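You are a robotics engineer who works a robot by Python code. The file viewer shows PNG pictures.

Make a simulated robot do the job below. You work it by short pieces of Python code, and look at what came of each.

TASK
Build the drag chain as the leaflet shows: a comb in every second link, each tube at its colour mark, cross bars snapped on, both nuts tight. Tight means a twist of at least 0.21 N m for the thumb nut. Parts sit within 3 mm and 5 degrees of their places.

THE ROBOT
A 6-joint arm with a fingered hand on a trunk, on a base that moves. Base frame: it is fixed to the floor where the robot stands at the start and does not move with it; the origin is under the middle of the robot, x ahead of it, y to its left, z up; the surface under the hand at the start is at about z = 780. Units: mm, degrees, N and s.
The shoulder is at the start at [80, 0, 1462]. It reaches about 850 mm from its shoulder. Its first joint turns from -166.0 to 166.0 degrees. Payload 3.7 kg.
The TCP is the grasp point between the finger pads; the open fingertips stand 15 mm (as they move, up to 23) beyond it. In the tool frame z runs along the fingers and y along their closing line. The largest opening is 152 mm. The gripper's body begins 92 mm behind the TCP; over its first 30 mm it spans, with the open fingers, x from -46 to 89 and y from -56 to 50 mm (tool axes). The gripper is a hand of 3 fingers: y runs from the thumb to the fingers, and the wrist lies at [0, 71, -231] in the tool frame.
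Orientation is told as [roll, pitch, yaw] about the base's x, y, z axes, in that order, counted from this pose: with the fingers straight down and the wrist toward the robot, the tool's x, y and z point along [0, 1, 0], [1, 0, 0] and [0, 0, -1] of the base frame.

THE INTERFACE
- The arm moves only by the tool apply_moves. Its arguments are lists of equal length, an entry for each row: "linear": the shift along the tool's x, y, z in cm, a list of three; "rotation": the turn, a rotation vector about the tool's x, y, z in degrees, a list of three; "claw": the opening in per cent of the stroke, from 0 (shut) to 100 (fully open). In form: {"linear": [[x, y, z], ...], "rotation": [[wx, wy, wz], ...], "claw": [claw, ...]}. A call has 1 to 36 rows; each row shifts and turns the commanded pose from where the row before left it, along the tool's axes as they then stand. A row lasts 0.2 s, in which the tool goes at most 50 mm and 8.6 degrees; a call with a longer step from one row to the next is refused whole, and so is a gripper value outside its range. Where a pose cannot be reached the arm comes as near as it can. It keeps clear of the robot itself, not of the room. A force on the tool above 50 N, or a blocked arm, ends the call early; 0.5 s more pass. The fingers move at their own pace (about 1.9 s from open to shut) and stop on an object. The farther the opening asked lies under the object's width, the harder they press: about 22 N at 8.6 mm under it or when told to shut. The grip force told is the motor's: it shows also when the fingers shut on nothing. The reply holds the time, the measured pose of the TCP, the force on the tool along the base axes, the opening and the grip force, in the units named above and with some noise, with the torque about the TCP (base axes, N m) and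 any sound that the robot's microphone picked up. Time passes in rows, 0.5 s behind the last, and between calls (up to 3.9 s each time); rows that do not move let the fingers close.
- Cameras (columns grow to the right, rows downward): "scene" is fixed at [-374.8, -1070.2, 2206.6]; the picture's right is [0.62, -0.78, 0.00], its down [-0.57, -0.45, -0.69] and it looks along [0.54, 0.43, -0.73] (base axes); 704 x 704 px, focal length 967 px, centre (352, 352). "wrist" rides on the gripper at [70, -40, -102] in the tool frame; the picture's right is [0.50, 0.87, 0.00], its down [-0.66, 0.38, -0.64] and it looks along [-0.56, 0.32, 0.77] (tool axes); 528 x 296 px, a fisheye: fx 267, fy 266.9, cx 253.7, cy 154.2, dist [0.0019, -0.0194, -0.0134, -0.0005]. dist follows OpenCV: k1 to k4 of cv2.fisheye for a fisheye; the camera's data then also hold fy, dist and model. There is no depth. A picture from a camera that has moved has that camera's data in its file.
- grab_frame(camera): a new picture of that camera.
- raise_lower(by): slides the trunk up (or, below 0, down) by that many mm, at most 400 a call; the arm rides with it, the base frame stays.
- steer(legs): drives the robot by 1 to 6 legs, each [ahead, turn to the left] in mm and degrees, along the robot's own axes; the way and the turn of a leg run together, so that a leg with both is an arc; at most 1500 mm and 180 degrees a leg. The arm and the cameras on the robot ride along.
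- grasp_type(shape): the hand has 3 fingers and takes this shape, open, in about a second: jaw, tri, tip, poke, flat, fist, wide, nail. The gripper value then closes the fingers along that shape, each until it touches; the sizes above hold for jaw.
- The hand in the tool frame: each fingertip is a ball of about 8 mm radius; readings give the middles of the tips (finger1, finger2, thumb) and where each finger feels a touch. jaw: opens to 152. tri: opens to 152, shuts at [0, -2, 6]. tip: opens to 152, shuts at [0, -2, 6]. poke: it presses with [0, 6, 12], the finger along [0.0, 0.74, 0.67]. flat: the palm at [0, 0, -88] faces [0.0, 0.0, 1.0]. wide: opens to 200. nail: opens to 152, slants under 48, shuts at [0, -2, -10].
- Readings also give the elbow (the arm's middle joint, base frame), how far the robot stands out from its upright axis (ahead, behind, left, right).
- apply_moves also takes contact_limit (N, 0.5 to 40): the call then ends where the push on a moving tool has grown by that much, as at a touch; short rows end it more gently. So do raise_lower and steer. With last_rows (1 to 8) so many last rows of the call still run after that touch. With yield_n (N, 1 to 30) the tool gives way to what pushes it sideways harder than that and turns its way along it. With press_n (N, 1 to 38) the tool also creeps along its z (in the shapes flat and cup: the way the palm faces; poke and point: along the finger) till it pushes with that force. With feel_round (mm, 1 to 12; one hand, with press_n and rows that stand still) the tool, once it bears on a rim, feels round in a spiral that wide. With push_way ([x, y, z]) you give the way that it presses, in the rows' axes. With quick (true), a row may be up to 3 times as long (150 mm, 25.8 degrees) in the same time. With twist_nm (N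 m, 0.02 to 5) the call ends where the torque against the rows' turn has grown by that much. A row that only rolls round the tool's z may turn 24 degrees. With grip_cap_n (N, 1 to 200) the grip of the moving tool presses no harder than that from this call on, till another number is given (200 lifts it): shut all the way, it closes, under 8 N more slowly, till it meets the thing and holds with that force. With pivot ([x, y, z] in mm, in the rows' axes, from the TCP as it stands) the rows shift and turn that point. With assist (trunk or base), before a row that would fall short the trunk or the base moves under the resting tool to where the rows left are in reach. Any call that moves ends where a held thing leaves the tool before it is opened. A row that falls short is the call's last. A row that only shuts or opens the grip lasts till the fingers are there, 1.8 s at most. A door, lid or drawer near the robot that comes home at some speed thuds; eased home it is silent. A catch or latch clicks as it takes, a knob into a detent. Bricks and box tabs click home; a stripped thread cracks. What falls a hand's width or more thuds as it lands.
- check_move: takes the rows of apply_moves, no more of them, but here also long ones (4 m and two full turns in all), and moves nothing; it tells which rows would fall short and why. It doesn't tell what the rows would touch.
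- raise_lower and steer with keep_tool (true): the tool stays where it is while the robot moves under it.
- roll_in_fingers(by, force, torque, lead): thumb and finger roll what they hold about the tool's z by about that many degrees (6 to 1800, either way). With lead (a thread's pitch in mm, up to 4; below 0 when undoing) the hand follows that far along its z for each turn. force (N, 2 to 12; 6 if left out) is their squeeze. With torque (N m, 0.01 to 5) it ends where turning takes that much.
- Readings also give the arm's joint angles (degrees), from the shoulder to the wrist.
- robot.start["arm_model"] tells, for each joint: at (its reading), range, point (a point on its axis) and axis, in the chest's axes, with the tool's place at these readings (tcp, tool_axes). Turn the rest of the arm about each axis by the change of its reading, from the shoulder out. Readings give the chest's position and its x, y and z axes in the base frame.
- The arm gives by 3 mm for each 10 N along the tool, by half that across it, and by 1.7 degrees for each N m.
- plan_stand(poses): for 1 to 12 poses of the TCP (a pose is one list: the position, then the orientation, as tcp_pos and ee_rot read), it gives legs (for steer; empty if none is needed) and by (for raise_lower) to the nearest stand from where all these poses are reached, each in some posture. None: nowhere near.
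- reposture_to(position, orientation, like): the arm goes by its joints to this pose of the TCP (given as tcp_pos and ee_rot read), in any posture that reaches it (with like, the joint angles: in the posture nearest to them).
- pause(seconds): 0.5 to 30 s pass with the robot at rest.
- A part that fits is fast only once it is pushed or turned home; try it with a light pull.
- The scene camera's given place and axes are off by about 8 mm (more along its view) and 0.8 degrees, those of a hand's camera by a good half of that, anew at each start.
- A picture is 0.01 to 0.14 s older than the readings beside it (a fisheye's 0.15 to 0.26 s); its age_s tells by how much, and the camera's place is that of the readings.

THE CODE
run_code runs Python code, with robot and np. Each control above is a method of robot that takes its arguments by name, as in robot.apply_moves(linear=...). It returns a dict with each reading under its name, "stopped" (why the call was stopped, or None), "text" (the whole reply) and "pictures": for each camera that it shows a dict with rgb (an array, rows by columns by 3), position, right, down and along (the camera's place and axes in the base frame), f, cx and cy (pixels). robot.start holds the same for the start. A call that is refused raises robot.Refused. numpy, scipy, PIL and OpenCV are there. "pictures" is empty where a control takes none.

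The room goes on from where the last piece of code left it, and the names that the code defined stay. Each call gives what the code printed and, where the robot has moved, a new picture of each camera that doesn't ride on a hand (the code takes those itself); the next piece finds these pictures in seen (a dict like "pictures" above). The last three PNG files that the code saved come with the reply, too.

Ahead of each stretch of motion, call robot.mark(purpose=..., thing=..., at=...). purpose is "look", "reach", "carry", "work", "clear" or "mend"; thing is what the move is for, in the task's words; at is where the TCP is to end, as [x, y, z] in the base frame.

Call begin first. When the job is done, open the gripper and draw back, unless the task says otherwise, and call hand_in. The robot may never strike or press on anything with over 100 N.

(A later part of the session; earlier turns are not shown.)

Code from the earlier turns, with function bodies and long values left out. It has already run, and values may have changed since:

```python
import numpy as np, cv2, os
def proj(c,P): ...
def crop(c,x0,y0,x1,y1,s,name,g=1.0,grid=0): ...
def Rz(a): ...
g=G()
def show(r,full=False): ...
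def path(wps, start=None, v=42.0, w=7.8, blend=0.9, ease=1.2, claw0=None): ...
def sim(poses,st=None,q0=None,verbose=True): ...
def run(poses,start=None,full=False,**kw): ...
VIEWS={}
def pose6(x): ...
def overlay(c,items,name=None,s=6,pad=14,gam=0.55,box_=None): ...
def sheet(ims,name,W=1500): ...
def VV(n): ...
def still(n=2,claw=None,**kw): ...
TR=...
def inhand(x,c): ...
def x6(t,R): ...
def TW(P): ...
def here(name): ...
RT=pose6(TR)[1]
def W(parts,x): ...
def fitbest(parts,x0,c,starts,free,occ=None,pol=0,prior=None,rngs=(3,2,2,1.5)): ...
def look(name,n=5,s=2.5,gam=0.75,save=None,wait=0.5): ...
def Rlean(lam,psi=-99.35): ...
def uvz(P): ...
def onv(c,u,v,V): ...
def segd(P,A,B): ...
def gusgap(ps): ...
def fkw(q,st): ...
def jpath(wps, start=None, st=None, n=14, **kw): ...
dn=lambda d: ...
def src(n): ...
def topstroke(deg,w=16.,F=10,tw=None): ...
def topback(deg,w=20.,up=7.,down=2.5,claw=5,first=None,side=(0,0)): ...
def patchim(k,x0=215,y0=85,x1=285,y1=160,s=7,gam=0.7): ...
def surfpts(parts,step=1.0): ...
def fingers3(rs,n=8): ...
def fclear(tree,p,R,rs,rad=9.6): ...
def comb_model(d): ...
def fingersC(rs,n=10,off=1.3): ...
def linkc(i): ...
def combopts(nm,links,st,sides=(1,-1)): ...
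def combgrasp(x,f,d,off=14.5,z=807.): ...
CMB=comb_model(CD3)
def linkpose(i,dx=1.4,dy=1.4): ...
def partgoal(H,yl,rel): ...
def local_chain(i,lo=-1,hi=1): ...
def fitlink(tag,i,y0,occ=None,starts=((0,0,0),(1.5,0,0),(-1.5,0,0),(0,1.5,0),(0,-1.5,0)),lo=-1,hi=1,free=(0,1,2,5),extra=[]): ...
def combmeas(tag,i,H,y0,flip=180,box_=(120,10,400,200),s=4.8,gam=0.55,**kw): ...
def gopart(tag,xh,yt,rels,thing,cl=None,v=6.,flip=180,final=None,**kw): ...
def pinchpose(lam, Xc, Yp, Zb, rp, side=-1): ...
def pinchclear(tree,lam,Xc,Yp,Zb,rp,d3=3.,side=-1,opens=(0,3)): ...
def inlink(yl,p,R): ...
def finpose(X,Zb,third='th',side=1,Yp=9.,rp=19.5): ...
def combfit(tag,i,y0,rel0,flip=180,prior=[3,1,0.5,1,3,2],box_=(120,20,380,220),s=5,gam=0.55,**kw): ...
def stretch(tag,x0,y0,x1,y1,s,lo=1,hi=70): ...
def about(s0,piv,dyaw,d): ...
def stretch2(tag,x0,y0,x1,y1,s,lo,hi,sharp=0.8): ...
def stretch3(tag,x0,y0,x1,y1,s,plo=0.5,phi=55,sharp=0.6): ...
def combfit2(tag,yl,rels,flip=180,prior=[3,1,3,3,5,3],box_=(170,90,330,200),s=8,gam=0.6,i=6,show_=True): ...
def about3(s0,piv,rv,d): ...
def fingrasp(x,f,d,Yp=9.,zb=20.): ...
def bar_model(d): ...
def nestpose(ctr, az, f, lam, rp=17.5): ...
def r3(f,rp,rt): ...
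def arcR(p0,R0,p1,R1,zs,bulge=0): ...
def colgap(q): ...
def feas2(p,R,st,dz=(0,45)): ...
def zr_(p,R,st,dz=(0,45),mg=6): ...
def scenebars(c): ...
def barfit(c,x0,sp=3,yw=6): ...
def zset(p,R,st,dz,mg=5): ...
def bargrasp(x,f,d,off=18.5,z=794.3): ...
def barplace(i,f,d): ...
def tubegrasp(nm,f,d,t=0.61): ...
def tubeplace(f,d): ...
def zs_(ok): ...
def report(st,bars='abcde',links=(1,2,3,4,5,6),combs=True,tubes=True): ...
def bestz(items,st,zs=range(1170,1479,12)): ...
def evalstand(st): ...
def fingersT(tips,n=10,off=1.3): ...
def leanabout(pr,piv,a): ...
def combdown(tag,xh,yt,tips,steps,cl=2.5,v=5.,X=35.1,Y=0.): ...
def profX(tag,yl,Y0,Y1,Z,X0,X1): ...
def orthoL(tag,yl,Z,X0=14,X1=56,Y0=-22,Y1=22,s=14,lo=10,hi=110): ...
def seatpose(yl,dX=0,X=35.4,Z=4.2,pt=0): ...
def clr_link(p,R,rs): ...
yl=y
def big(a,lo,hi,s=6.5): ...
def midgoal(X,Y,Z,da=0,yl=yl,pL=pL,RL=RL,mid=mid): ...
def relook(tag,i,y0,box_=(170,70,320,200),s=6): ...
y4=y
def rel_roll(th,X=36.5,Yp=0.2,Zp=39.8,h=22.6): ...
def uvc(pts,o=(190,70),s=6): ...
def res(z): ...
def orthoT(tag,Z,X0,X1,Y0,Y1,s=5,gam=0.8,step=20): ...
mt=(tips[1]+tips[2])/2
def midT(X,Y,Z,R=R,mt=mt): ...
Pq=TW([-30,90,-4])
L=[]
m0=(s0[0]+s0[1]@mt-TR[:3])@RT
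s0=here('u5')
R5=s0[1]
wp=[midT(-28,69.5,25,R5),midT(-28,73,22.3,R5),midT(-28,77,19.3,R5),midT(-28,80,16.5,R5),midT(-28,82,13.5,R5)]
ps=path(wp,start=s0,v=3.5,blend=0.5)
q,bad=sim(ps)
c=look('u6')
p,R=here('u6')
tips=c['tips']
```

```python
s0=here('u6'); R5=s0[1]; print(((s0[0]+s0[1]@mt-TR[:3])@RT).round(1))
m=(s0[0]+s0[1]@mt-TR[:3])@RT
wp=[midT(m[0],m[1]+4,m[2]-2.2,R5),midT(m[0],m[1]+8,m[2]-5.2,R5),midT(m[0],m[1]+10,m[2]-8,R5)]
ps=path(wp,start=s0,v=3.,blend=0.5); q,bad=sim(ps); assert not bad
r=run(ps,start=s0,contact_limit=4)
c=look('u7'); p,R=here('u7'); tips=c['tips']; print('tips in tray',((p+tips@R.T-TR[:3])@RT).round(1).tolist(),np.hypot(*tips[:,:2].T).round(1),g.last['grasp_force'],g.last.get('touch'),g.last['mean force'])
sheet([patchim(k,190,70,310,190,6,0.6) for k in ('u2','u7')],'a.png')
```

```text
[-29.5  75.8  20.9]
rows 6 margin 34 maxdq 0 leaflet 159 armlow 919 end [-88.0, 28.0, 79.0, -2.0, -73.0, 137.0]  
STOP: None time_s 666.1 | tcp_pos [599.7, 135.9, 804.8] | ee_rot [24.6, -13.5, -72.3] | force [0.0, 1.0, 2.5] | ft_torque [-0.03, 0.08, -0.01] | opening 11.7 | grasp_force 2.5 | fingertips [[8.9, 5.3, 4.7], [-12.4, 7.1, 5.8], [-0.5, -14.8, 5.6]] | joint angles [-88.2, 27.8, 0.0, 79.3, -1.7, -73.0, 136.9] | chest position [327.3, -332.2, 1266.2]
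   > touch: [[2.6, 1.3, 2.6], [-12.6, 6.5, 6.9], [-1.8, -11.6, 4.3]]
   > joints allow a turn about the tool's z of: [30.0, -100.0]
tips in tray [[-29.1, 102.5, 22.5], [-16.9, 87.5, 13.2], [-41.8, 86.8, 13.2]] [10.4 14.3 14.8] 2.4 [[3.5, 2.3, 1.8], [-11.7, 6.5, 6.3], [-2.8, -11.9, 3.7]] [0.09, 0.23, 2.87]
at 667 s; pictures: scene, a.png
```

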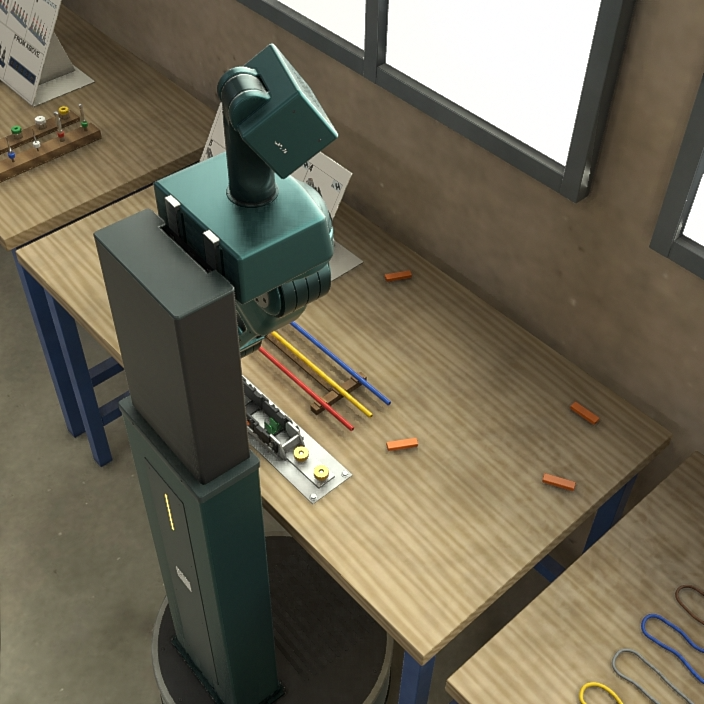

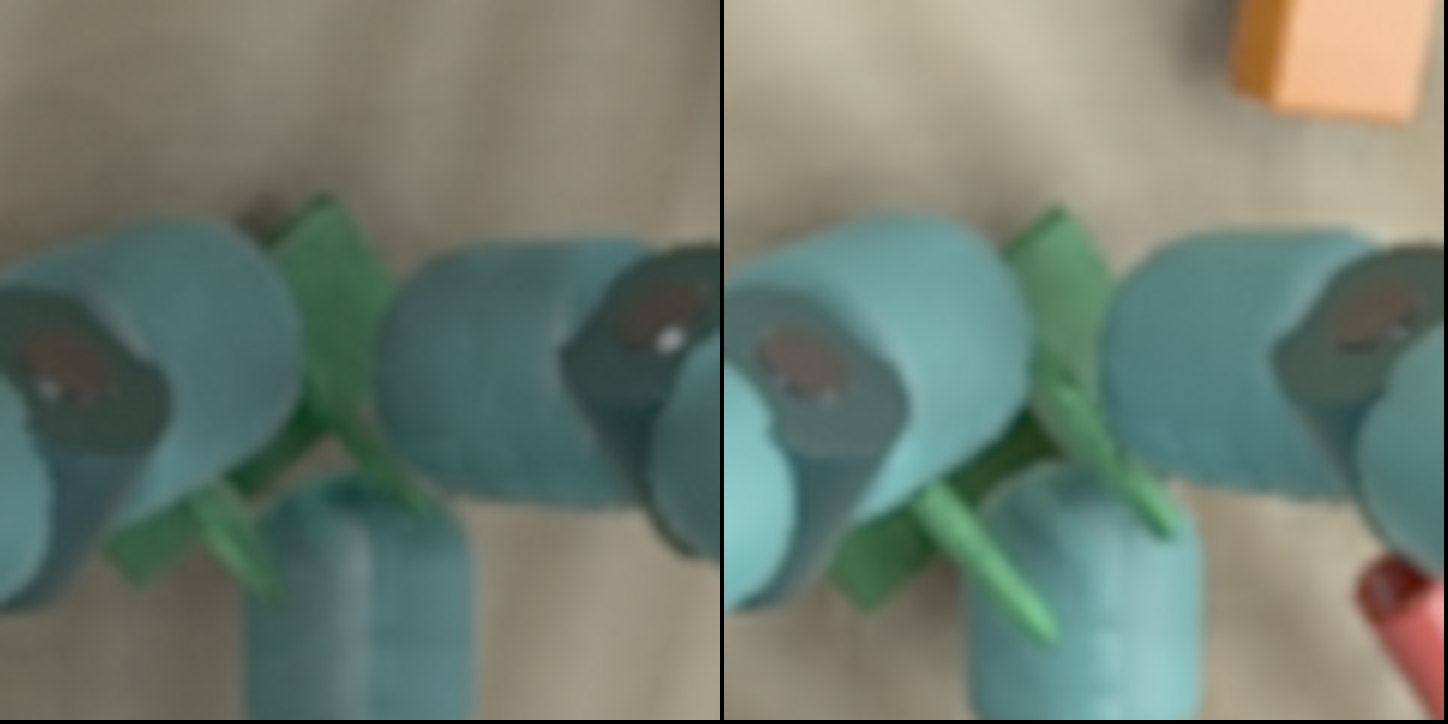

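```python
s0=here('u7'); p,R=s0; dY=RT[:,1]
ps=[(p+dY*1.2+[0,0,0.8],R,16),(p+dY*2.2+[0,0,1.6],R,16),(p+dY*2.2+[0,0,3],R,16),(p+dY*1.5+[0,0,6.5],R,16)]
r=run(ps,start=s0)
c=look('u8'); p,R=here('u8'); tips=c['tips']; print('tips in tray',((p+tips@R.T-TR[:3])@RT).round(1).tolist(),np.hypot(*tips[:,:2].T).round(1),g.last['grasp_force'],g.last.get('touch'),g.last['mean force'])
x0=np.r_[TW([-28,86,-4]),0,0,TR[5]+180]
x8=fitbest(CMB,x0,VV('u8'),[[dx,dy,0,0,0,dw] for dx in (-3,0,3) for dy in (-2,0,2) for dw in (-3,3)],(0,1,5),rngs=(3,2,1.5)); print(((x8[:3]-TR[:3])@RT).round(1),x8[5]-TR[5]-180)
sheet([overlay(VV('u8'),[(CMB,pose6(x8))],s=6,box_=(190,70,310,190),gam=0.6),patchim('u8',190,70,310,190,6,0.6)],'a.png')
```

```text
STOP: None time_s 667.9 | tcp_pos [601.1, 134.3, 809.7] | ee_rot [24.6, -13.6, -72.3] | force [0.2, -0.1, 0.7] | ft_torque [0.02, 0.02, -0.01] | opening 23.5 | grasp_force 0.0 | fingertips [[16.5, 9.8, 6.5], [-18.5, 11.2, 5.7], [0.3, -22.1, 5.7]] | joint angles [-87.9, 27.9, 0.0, 80.5, -1.6, -74.3, 136.5] | chest position [327.5, -331.9, 1266.2]
   > joints allow a turn about the tool's z of: [30.0, -100.0]
tips in tray [[-28.8, 112.6, 33.1], [-10.7, 86.1, 16.6], [-46.2, 86.1, 17.0]] [20.6 20.4 21. ] 0.1 None [-0.44, 0.25, 0.09]
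  score 0.389 [-2.02, -1.05, 0.0, 0.0, 0.0, -0.8]
  score 0.387 [-1.99, -1.08, 0.0, 0.0, 0.0, -1.03]
  score 0.387 [-2.0, -1.06, 0.0, 0.0, 0.0, -0.98]
  score 0.387 [-1.98, -1.07, 0.0, 0.0, 0.0, -1.09]
[-26.  87.  -4.] -0.796308557160387
at 668 s; pictures: scene, a.png
```

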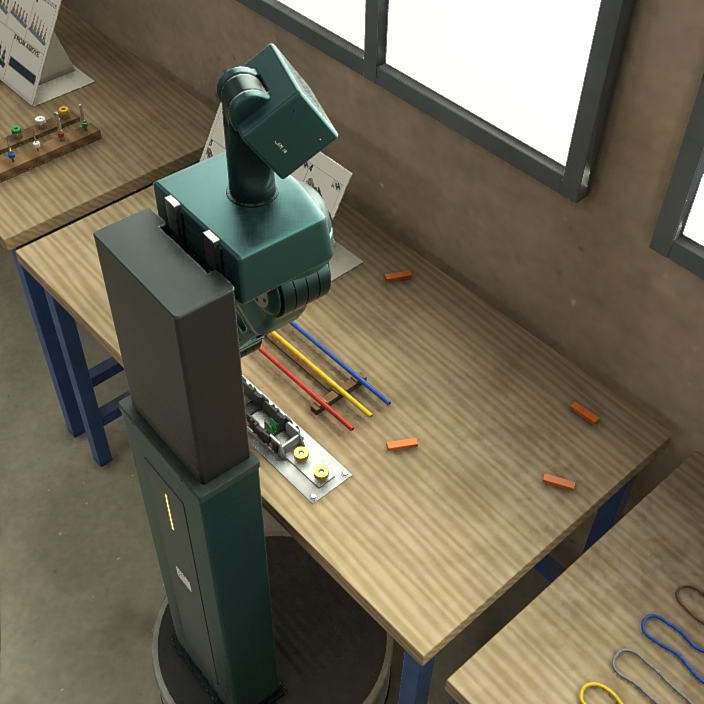

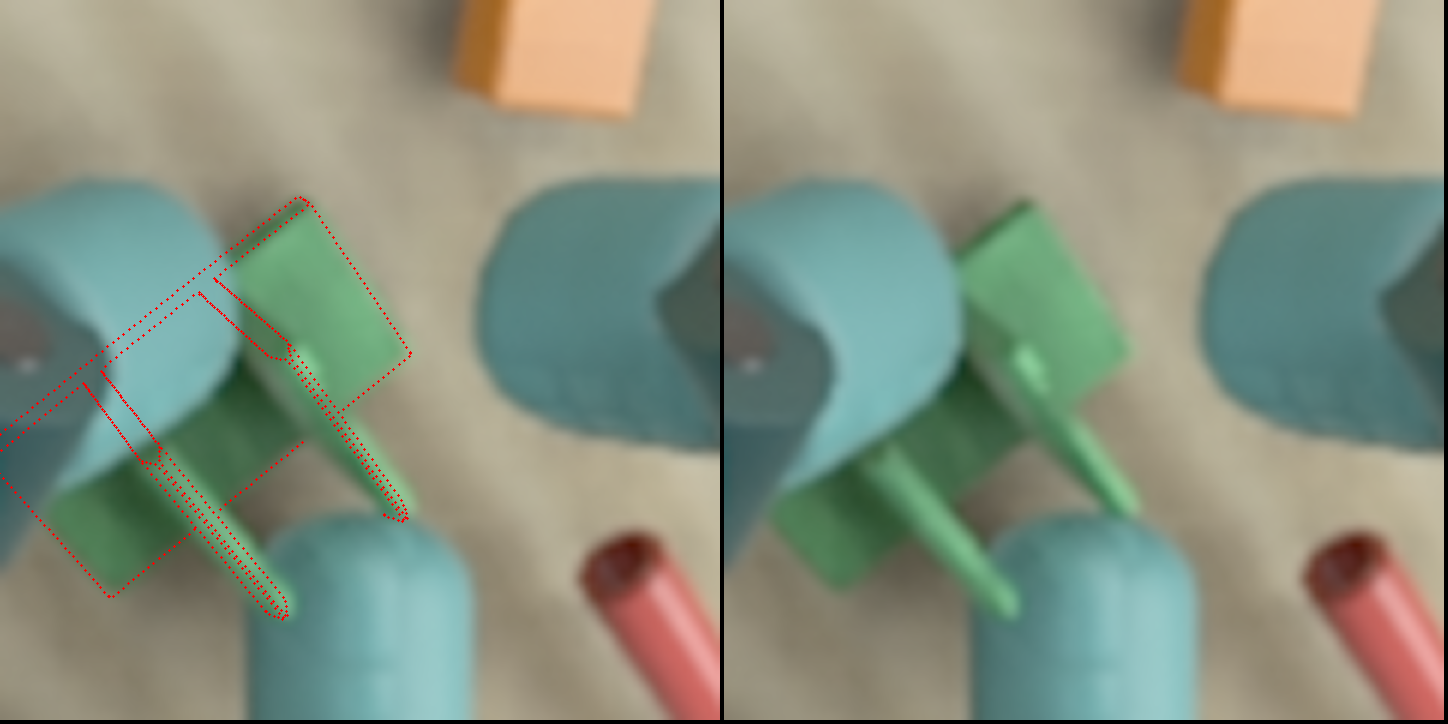

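```python
s0=here('u8'); p,R=s0
r=run([(p-dY*1.4+[0,0,1.0],R,16)],start=s0)
show(still(1,claw=9.5,grip_cap_n=2.5))
c=look('u9'); p,R=here('u9'); tips=c['tips']; print('tips in tray',((p+tips@R.T-TR[:3])@RT).round(1).tolist(),np.hypot(*tips[:,:2].T).round(1),g.last['grasp_force'],g.last.get('touch'),g.last['mean force'])
x9=fitbest(CMB,x8,VV('u9'),[[dx,dy,0,0,0,dw] for dx in (-1.5,0,1.5) for dy in (-1.5,0,1.5) for dw in (-2,2)],(0,1,5),rngs=(2,2,1.5)); print(((x9[:3]-TR[:3])@RT).round(1),x9[5]-TR[5]-180)
sheet([overlay(VV('u9'),[(CMB,pose6(x9))],s=6,box_=(190,70,310,190),gam=0.6),patchim('u9',190,70,310,190,6,0.6)],'a.png')
```

```text
STOP: None time_s 668.9 | tcp_pos [599.8, 135.9, 812.0] | ee_rot [24.6, -13.6, -72.3] | force [0.0, 0.2, 0.6] | ft_torque [-0.01, -0.04, 0.02] | opening 22.9 | grasp_force 0.1 | fingertips [[18.2, 9.6, 5.1], [-17.9, 9.7, 7.2], [0.1, -21.0, 6.9]] | joint angles [-88.2, 27.9, 0.0, 80.6, -1.8, -74.4, 136.8] | chest position [327.5, -332.0, 1266.2]
   > joints allow a turn about the tool's z of: [30.0, -100.0]
STOP: None time_s 669.9 | tcp_pos [599.9, 136.0, 812.2] | ee_rot [24.6, -13.6, -72.3] | force [0.6, 0.3, 0.1] | ft_torque [0.03, -0.01, 0.02] | opening 18.4 | grasp_force 2.2 | fingertips [[13.0, 6.8, 4.9], [-15.2, 7.7, 5.8], [-0.6, -17.0, 5.5]] | joint angles [-88.2, 27.9, 0.0, 80.6, -1.8, -74.4, 136.8] | chest position [327.5, -332.0, 1266.2]
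   > mean force: [0.02, -0.05, 0.01]
   > touch: [-, [-11.8, 3.3, 6.1], [-2.0, -14.4, 5.5]]
   > joints allow a turn about the tool's z of: [30.0, -100.0]
tips in tray [[-28.6, 104.9, 30.7], [-13.9, 85.3, 18.7], [-42.5, 85.4, 19.1]] [13.6 17.  17. ] 2.3 [None, [-11.8, 4.5, 6.2], [-2.6, -13.0, 5.2]] [-0.02, 0.37, 0.01]
  score 0.409 [0.4, 0.38, 0.0, 0.0, 0.0, 0.05]
  score 0.408 [0.39, 0.54, 0.0, 0.0, 0.0, 0.2]
  score 0.407 [0.39, 0.5, 0.0, 0.0, 0.0, 0.14]
  score 0.406 [0.39, 0.56, 0.0, 0.0, 0.0, 0.17]
[-26.4  86.7  -4. ] -0.742170305445427
at 670 s; pictures: scene, a.png
```

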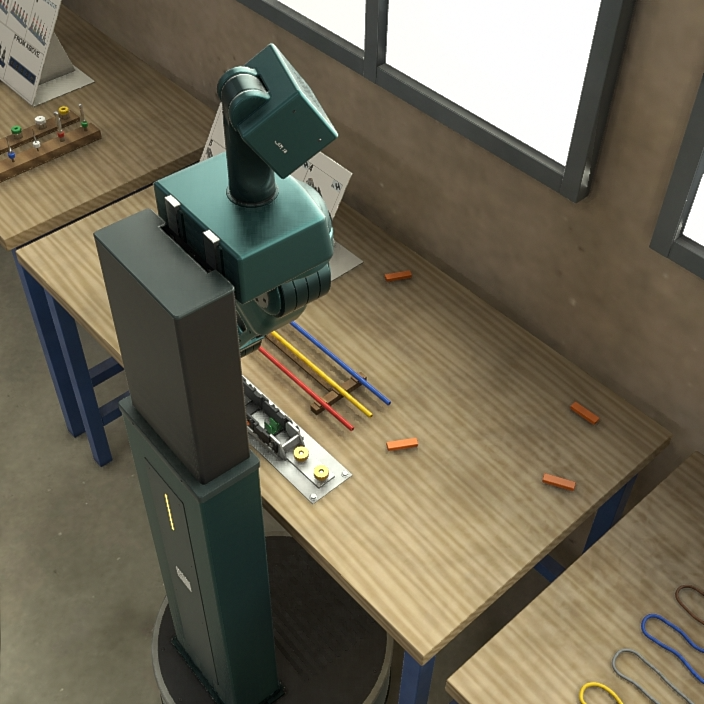

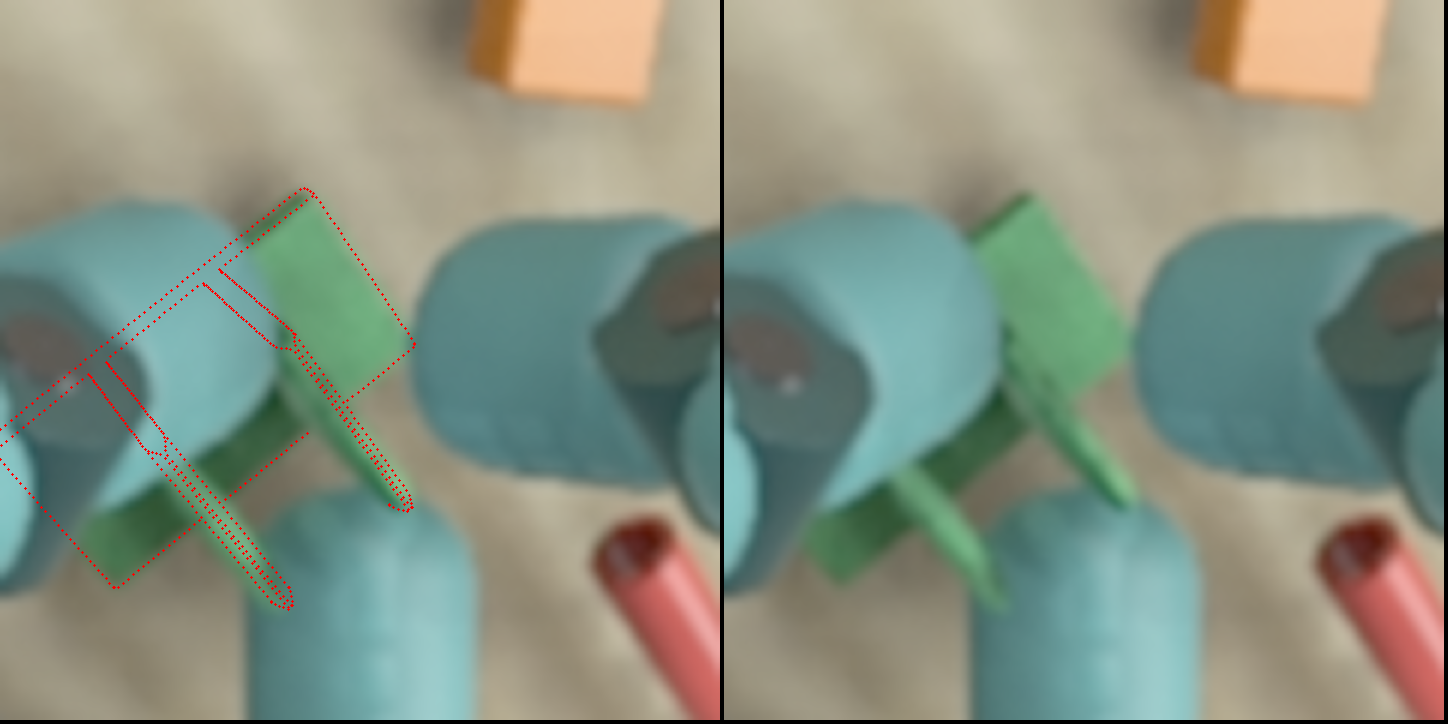

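```python
H=inhand(x9,VIEWS['u9']); s0=here('u9')
def cgoal(X,Y,Z,a,yl,H,yaw=0): return inlink(yl,*leanabout(partgoal(H,np.zeros(6),[X,Y,Z,0,0,180+yaw]),np.array([X,Y,Z]),a))
yl=(yl+y4)/2; yl[2]=781.9; print(yl)
g1=cgoal(35.3,-1.0,43,-10,yl,H)
wp=[(s0[0]+[0,0,30],s0[1]),cgoal(-45,50,56,-4,yl,H),cgoal(28,4,54,-10,yl,H),g1]
ps=path(wp,start=s0,v=24,blend=0.7); q,bad=sim(ps); assert not bad
print([((p+R@H[0]-TR[:3])@RT).round().tolist() for p,R,c in ps])
robot.mark(purpose='carry',thing='comb',at=cgoal(35.3,0,6,0,yl,H)[0].round(1).tolist())
r=run(ps,start=s0)
y,M=relook('u10',2,yl); p,R=here('u10'); ty,Qy=pose6(y); print('comb in link (as gripped)',x6(Qy.T@(p+R@H[0]-ty),Qy.T@R@H[1]@Rz(180)).round(2))
ims=[overlay(VV('u10'),[(CMB,(p+R@H[0],R@H[1])),(M,pose6(y),W(CMB,x6(p+R@H[0],R@H[1])))],s=6,box_=(190,70,310,190)),patchim('u10',190,70,310,190,6,0.55)]; sheet(ims,'a.png')
```

```text
[496.3  53.3 781.9   0.    0.  -99.4]
rows 10 margin 16 maxdq 6 leaflet 159 armlow 875 end [-93.0, 11.0, 121.0, 4.0, -98.0, 146.0]  
[[-26.0, 87.0, 5.0], [-23.0, 84.0, 24.0], [-8.0, 74.0, 36.0], [9.0, 63.0, 46.0], [26.0, 51.0, 54.0], [45.0, 39.0, 55.0], [64.0, 27.0, 54.0], [83.0, 14.0, 54.0], [100.0, 4.0, 48.0], [105.0, 0.0, 42.0]]
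STOP: None time_s 672.7 | tcp_pos [498.0, 18.0, 856.0] | ee_rot [15.5, -8.8, -69.7] | force [0.9, 0.0, 1.0] | ft_torque [0.01, 0.0, 0.01] | opening 18.5 | grasp_force 2.7 | fingertips [[12.0, 6.4, 4.4], [-15.2, 7.7, 5.8], [-0.6, -17.0, 5.5]] | joint angles [-93.6, 10.6, 0.0, 121.3, 4.1, -97.9, 146.5] | chest position [327.4, -332.0, 1266.2]
   > touch: [-, [-12.0, 4.5, 6.4], [-1.7, -12.7, 4.7]]
   > joints allow a turn about the tool's z of: [20.0, -30.0]
  score 0.395 [0.1, -2.43, 0.45, 0.0, 0.0, 0.38]
  score 0.394 [0.1, -2.43, 0.45, 0.0, 0.0, 0.39]
  score 0.393 [0.09, -2.42, 0.45, 0.0, 0.0, 0.43]
link [493.9  53.6 782.4   0.    0.  -99. ] tcp [35.   8.2 73.2] tips [[34.4, 22.5, 73.1], [49.3, 1.1, 64.8], [20.6, 1.2, 65.2]] mid [34.9  1.2 65. ] r [13.6 17.  17. ] F [-0.14, 0.29, 0.03] 2.5 [None, [-12.6, 3.8, 5.5], [-1.7, -12.5, 4.8]]
comb in link (as gripped) [ 36.8  -1.6  42.2 -10.3  -0.2  -0.5]
at 673 s; pictures: scene, a.png
```

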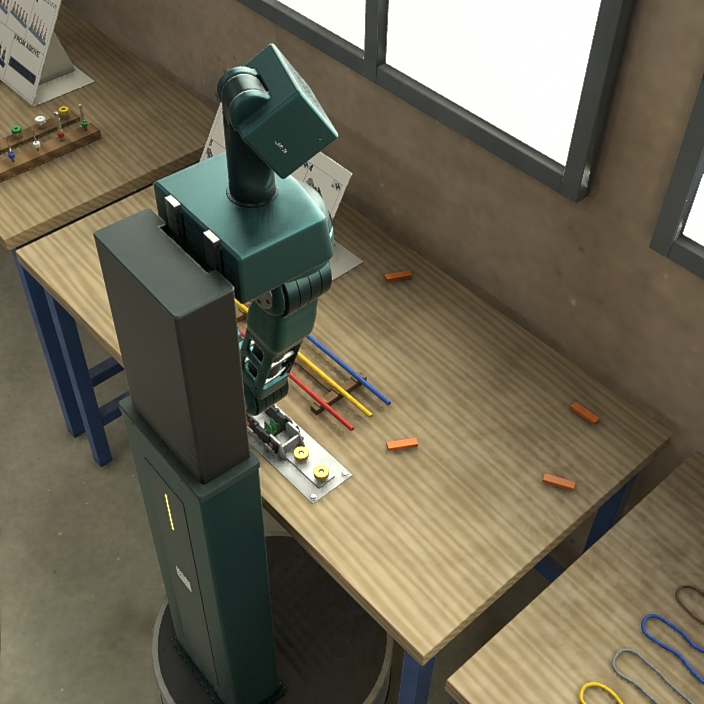

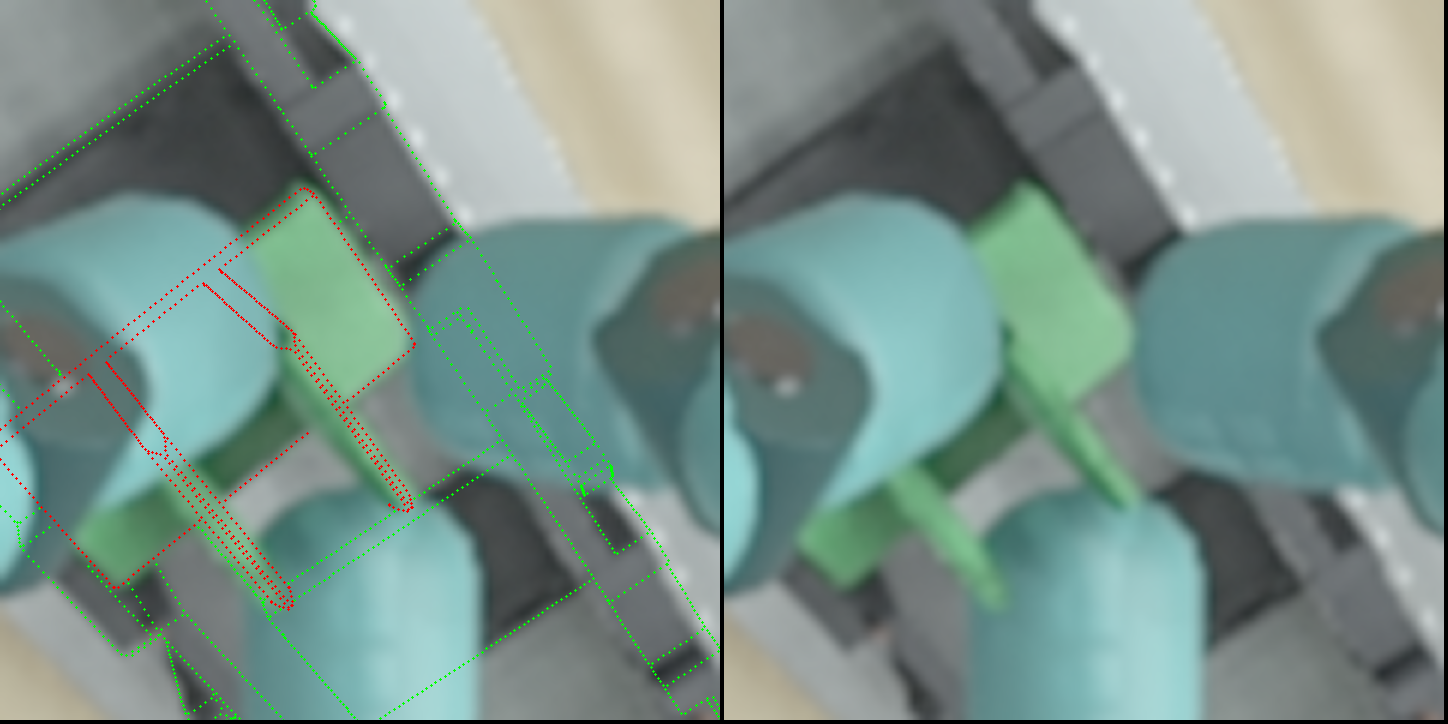

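```python
y10=y; s0=here('u10'); Xg=35.6
wp=[cgoal(Xg,-1.6,40,-10,y10,H),cgoal(Xg,-1.4,34.6,-10,y10,H),cgoal(Xg,0.8,34.2,-10,y10,H),cgoal(Xg,0.8,28,-9,y10,H),cgoal(Xg,0.3,20,-4,y10,H),cgoal(Xg,0.2,13,-1,y10,H)]
ps=path(wp,start=s0,v=3.5,w=2,blend=0.3); q,bad=sim(ps); assert not bad
ty,Qy=pose6(y10); print([((p+R@H[0]-ty)@Qy).round(1).tolist() for p,R,c in ps])
r=run(ps,start=s0,contact_limit=2)
def combshow(tag,y,M,H):
    p,R=here(tag); ty,Qy=pose6(y); print('comb in link (as gripped)',x6(Qy.T@(p+R@H[0]-ty),Qy.T@R@H[1]@Rz(180)).round(2))
    sheet([overlay(VV(tag),[(CMB,(p+R@H[0],R@H[1])),(M,pose6(y),W(CMB,x6(p+R@H[0],R@H[1])))],s=6,box_=(190,70,310,190)),patchim(tag,190,70,310,190,6,0.55)],'a.png')
y,M=relook('u11',2,y10); combshow('u11',y,M,H)
```

```text
rows 11 margin 17 maxdq 2 leaflet 245 armlow 871 end [-101.0, 8.0, 116.0, -7.0, -90.0, 146.0]  
[[36.1, -1.6, 41.0], [35.6, -1.5, 37.9], [35.6, -1.2, 34.9], [35.6, 0.8, 33.2], [35.6, 0.8, 29.9], [35.6, 0.7, 26.7], [35.6, 0.5, 23.7], [35.6, 0.3, 20.8], [35.6, 0.3, 17.6], [35.6, 0.2, 14.4], [35.6, 0.2, 13.0]]
STOP: None time_s 675.7 | tcp_pos [495.3, 20.3, 827.9] | ee_rot [24.0, -13.0, -71.0] | force [-0.4, -0.1, -0.1] | ft_torque [0.01, -0.01, 0.0] | opening 17.1 | grasp_force 2.5 | fingertips [[12.0, 6.4, 4.4], [-15.2, 7.7, 5.8], [0.1, -15.5, 6.2]] | joint angles [-100.6, 7.9, 0.0, 115.8, -7.4, -90.1, 146.3] | chest position [327.4, -332.2, 1266.2]
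   > touch: [-, [-12.0, 4.6, 6.1], [-2.6, -11.8, 4.8]]
   > joints allow a turn about the tool's z of: [20.0, -40.0]
  score 0.345 [-0.99, 1.14, 0.77, 0.0, 0.0, -0.31]
  score 0.344 [-0.99, 1.14, 0.77, 0.0, 0.0, -0.3]
  score 0.344 [-0.99, 1.14, 0.77, 0.0, 0.0, -0.31]
link [495.2  54.4 783.1   0.    0.  -99.3] tcp [32.8  5.5 45.3] tips [[32.1, 19.6, 47.6], [47.1, 0.1, 35.8], [19.3, 1.2, 36.3]] mid [33.2  0.7 36.1] r [13.6 17.  15.5] F [-0.09, 0.09, 0.17] 2.6 [None, [-12.5, 4.9, 5.8], [-1.1, -12.4, 4.8]]
comb in link (as gripped) [34.5  0.9 13.1 -0.9  0.2  0.2]
at 676 s; pictures: scene, a.png
```

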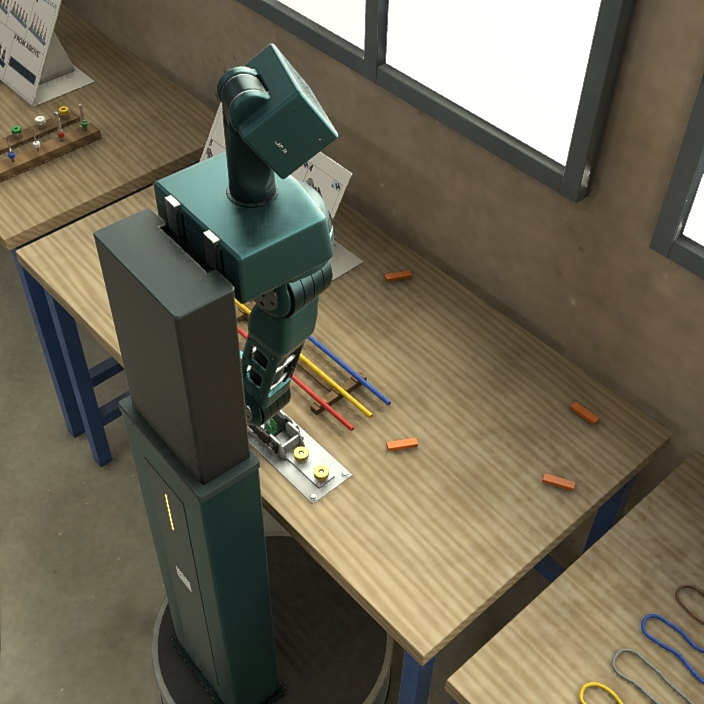

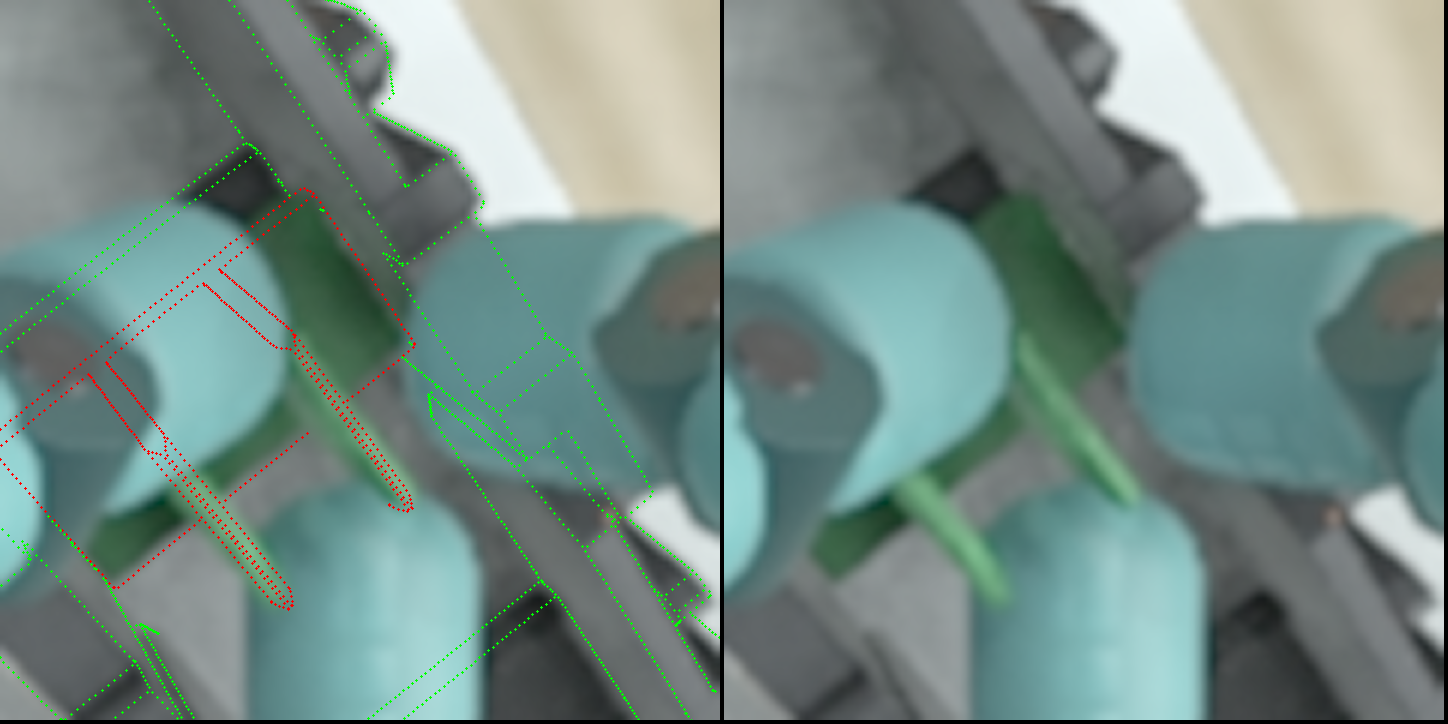

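```python
y11=y; s0=here('u11')
wp=[cgoal(35.7,0.9,10.5,-0.9,y11,H),cgoal(35.7,0.9,4.6,-0.9,y11,H)]
ps=path(wp,start=s0,v=1.5,w=2,blend=0.3); q,bad=sim(ps); assert not bad
r=run(ps,start=s0,contact_limit=2.5)
y,M=relook('u12',2,y11); combshow('u12',y,M,H)
```

```text
rows 8 margin 25 maxdq 0 leaflet 244 armlow 870 end [-101.0, 7.0, 115.0, -8.0, -89.0, 147.0]  
STOP: stopped in row 7: the force on the tool changed by as much as was asked; the commanded pose now lies on the row's line, as far along as the tool got time_s 678.1 | tcp_pos [495.6, 19.0, 822.3] | ee_rot [23.9, -13.0, -71.0] | force [0.2, -0.4, 0.0] | ft_torque [-0.04, 0.02, 0.07] | opening 17.2 | grasp_force 2.4 | fingertips [[12.0, 6.4, 4.4], [-13.2, 8.9, 6.0], [0.1, -15.5, 6.2]] | joint angles [-100.6, 7.4, 0.0, 115.3, -7.2, -89.2, 146.4] | chest position [327.6, -332.1, 1266.2]
   > touch: [-, [-11.8, 5.6, 5.8], [-1.4, -13.2, 5.4]]
   > joints allow a turn about the tool's z of: [20.0, -50.0]
   > stopped in row 7: the force on the tool changed by as much as was asked; the commanded pose now lies on the row's line, as far along as the tool got
  score 0.351 [-0.28, 0.36, 0.07, 0.0, 0.0, -0.6]
  score 0.351 [-0.29, 0.36, 0.07, 0.0, 0.0, -0.6]
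  score 0.351 [-0.27, 0.36, 0.08, 0.0, 0.0, -0.6]
link [495.6  54.6 783.2   0.    0.  -99.9] tcp [34.1  6.1 40.2] tips [[33.2, 20.2, 42.5], [48.5, 3.0, 31.7], [20.7, 1.7, 31.3]] mid [34.6  2.3 31.5] r [13.6 15.9 15.5] F [0.79, -0.29, 0.33] 2.2 [None, [-12.2, 5.0, 6.2], [-1.8, -13.2, 4.2]]
comb in link (as gripped) [35.9  1.5  8.1 -0.9  0.1  0.9]
at 679 s; pictures: scene, a.png
```

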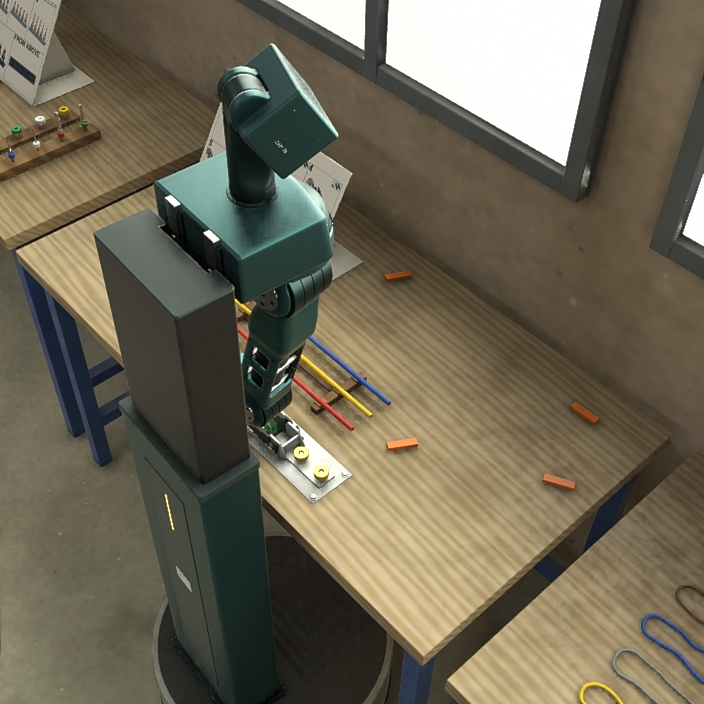

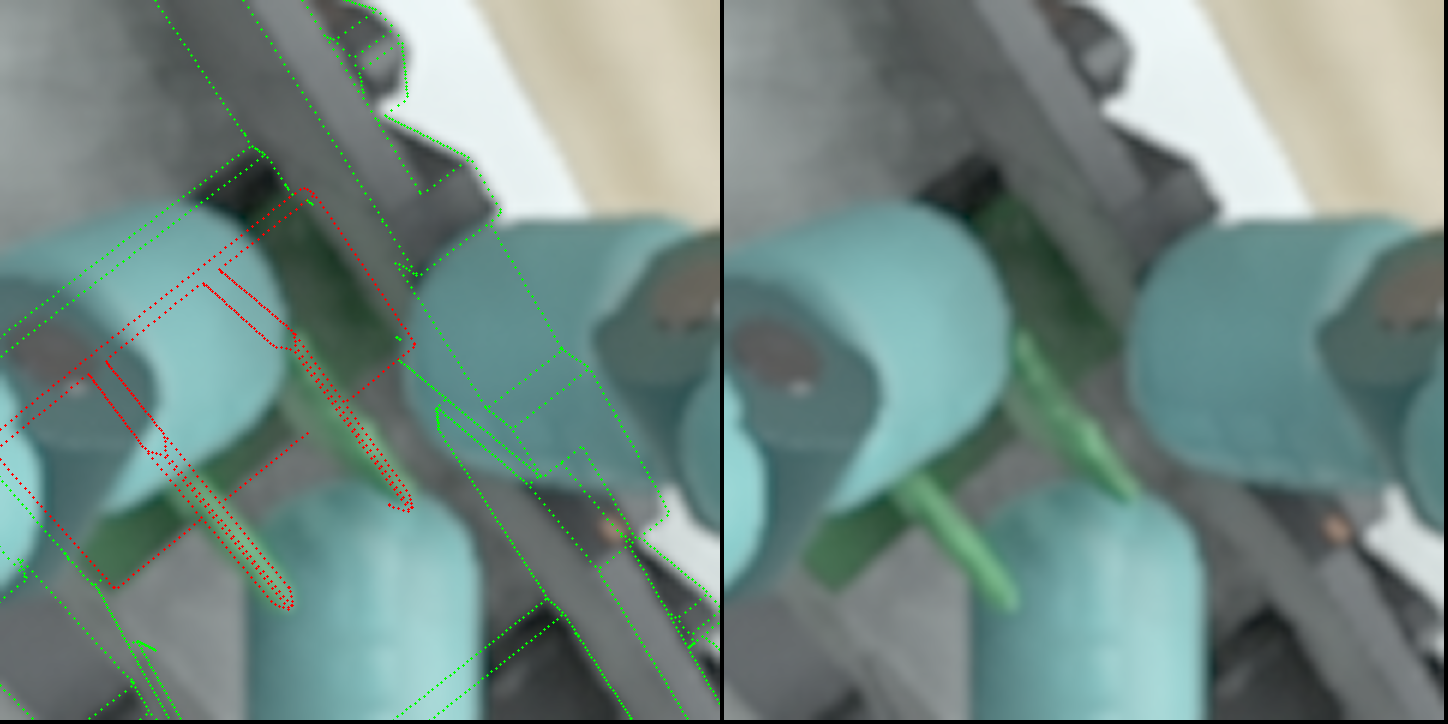

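```python
y12=y; s0=here('u12'); p,R=s0
robot.mark(purpose='clear',thing='comb',at=(p+[0,0,30]).round(1).tolist())
r=run([(p+[0,0,0.7],R,13.5),(p+[0,0,0.7],R,13.5)],start=s0)
y,M=relook('u13',2,y12); t,Q=seatpose(y); sheet([overlay(VV('u13'),[(CMB,(t,Q)),(M,pose6(y),W(CMB,x6(t,Q)))],s=6,box_=(190,70,310,190)),patchim('u13',190,70,310,190,6,0.55)],'a.png')
```

```text
STOP: None time_s 679.3 | tcp_pos [496.0, 18.3, 822.7] | ee_rot [24.0, -13.0, -71.0] | force [0.5, 0.5, -0.1] | ft_torque [0.0, 0.02, -0.03] | opening 18.7 | grasp_force 0.0 | fingertips [[12.3, 8.3, 5.2], [-14.6, 9.9, 5.5], [0.3, -17.5, 6.1]] | joint angles [-100.7, 7.4, 0.0, 115.4, -7.3, -89.4, 146.4] | chest position [327.5, -332.0, 1266.2]
   > touch: [-, [-11.5, 4.8, 6.6], [-3.6, -13.6, 6.6]]
   > joints allow a turn about the tool's z of: [20.0, -50.0]
  score 0.359 [0.79, -0.82, -0.26, 0.0, 0.0, 0.03]
  score 0.359 [0.79, -0.82, -0.26, 0.0, 0.0, 0.03]
  score 0.359 [0.79, -0.82, -0.26, 0.0, 0.0, 0.03]
link [494.7  54.  782.9   0.    0.  -99.9] tcp [34.   6.2 41.3] tips [[34.6, 21.8, 43.4], [50.4, 1.1, 32.1], [18.9, 1.0, 32.0]] mid [34.7  1.  32. ] r [14.8 18.7 17.5] F [0.75, 0.47, 0.09] 0.0 [None, [-13.0, 4.5, 6.9], [-2.3, -12.9, 6.2]]
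at 680 s; pictures: scene, a.png
```

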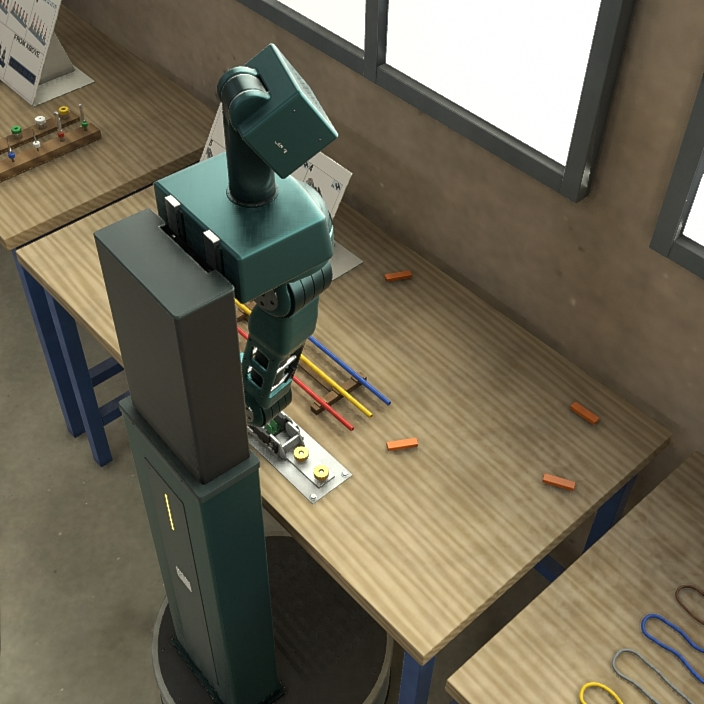

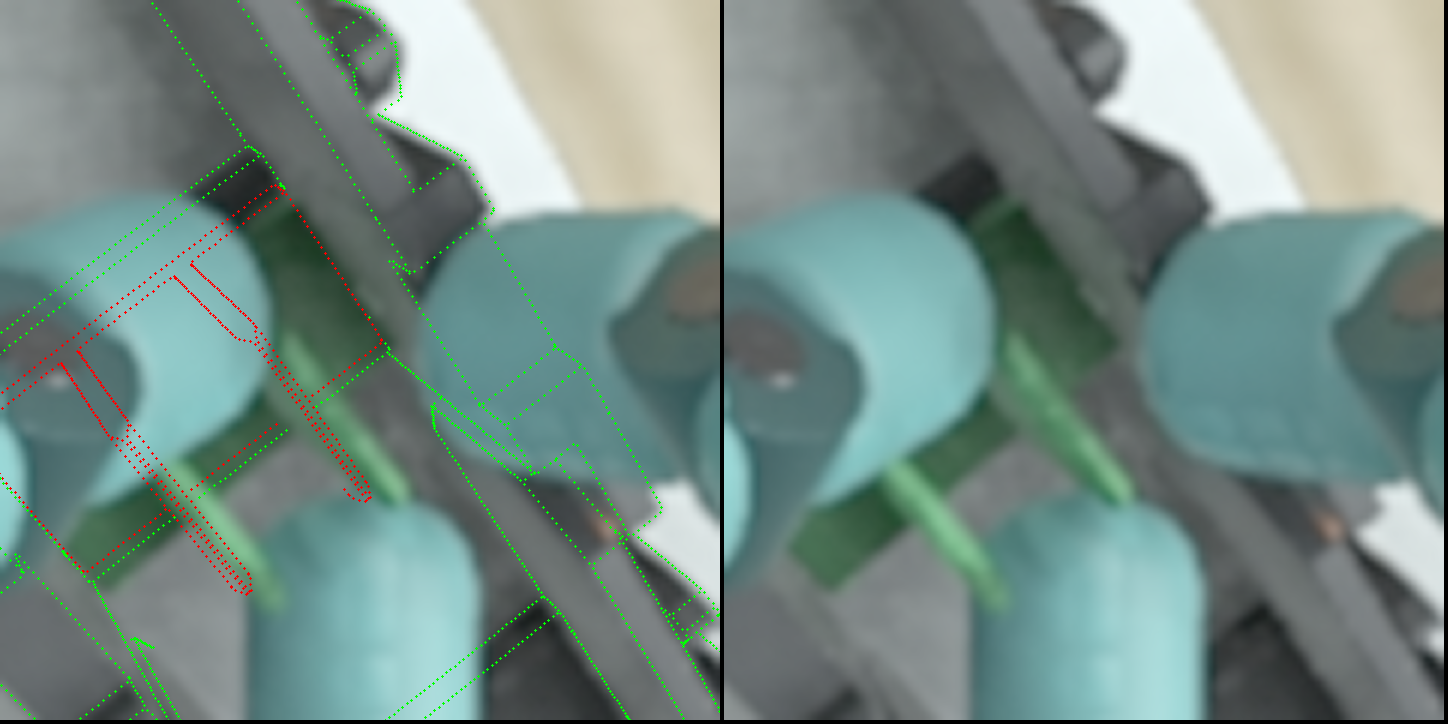

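```python
y13=y; s0=here('u13'); p,R=s0
r=run([(p+dY*0.4+[0,0,0.5],R,16.5),(p+dY*0.4+[0,0,0.5],R,16.5)],start=s0)
y,M=relook('u14',2,y13); t,Q=seatpose(y); sheet([overlay(VV('u14'),[(CMB,(t,Q)),(M,pose6(y),W(CMB,x6(t,Q)))],s=6,box_=(190,70,310,190)),patchim('u14',190,70,310,190,6,0.55)],'a.png')
```

```text
STOP: None time_s 680.7 | tcp_pos [495.3, 20.2, 825.3] | ee_rot [24.0, -13.0, -71.0] | force [0.7, 0.6, 1.0] | ft_torque [-0.05, 0.02, 0.03] | opening 24.9 | grasp_force 0.0 | fingertips [[14.3, 9.4, 6.0], [-17.8, 10.9, 5.9], [-0.6, -20.9, 5.9]] | joint angles [-100.6, 7.6, 0.0, 115.5, -7.3, -89.6, 146.3] | chest position [327.7, -332.1, 1266.2]
   > touch: [-, [-40.5, 14.9, -7.9], -]
   > joints allow a turn about the tool's z of: [20.0, -40.0]
  score 0.360 [0.49, 1.01, -0.14, 0.0, 0.0, -0.05]
  score 0.360 [0.5, 1.0, -0.14, 0.0, 0.0, -0.05]
  score 0.360 [0.49, 1.01, -0.14, 0.0, 0.0, -0.05]
link [495.6  53.3 782.8   0.    0.  -99.9] tcp [33.6  6.9 42.2] tips [[34.1, 24.8, 44.6], [53.3, 1.0, 31.9], [16.0, -0.7, 32.0]] mid [34.6  0.1 31.9] r [17.1 22.1 20.9] F [0.98, 0.16, 0.78] 0.0 [None, [-41.2, 15.4, -7.6], None]
at 681 s; pictures: scene, a.png
```

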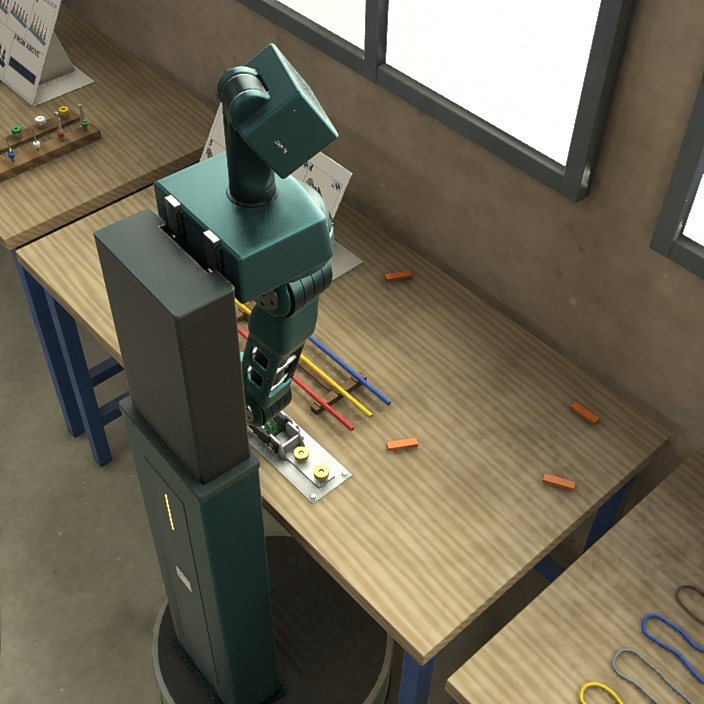

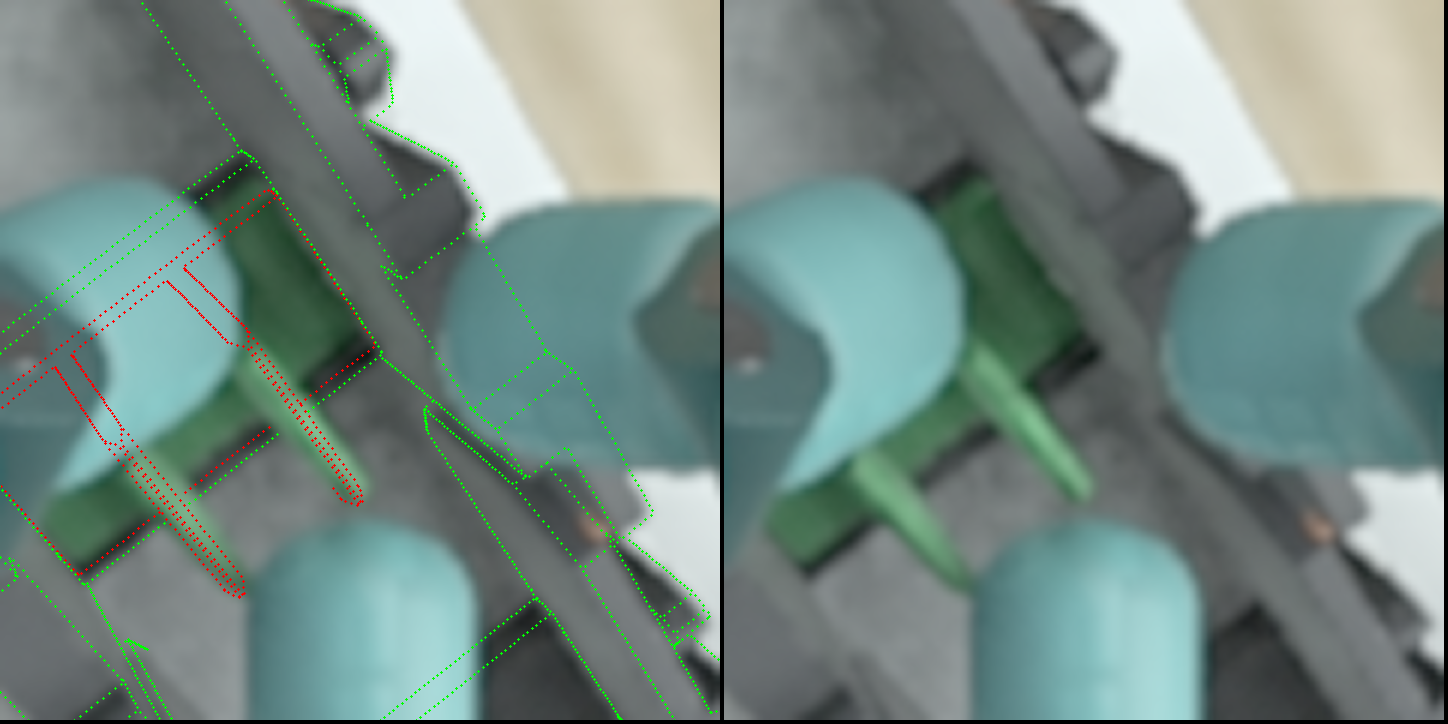

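```python
y14=y
x,im=combfit2('u14',y14,[(34.3,0,4.2),(33,0,5.2,0,5.7,0),(35.4,0,4.2),(32,0,5.2,0,5.7,0),(33.7,0,4.8,0,3,0)],i=2,box_=(190,70,310,190),s=6,prior=[2,1,1,2,4,2])
y16,_=fitlink('t16',4,linkpose(4,0.5,0.3)+[0,0,-1,0,0,0],starts=((0,0,0),))
sheet([orthoL('u14',y14,7.3,X0=14,X1=66,s=13),orthoL('t16',y16,7.3,X0=14,X1=66,s=13),im],'a.png')
```

```text
0.387 [36.6 -0.2  4.3  0.5 -0.9  0.1]
 0.326 [33.5 -0.5  5.3 -0.1  6.1  2. ]
 0.324 [33.1 -0.5  5.3 -0.  -0.9  1.9]
 0.321 [33.7 -0.5  4.8  0.1  3.3  1.6]
  score 0.402 [-0.66, -0.75, 0.07, 0.0, 0.0, -0.39]
at 681 s; pictures: a.png
```

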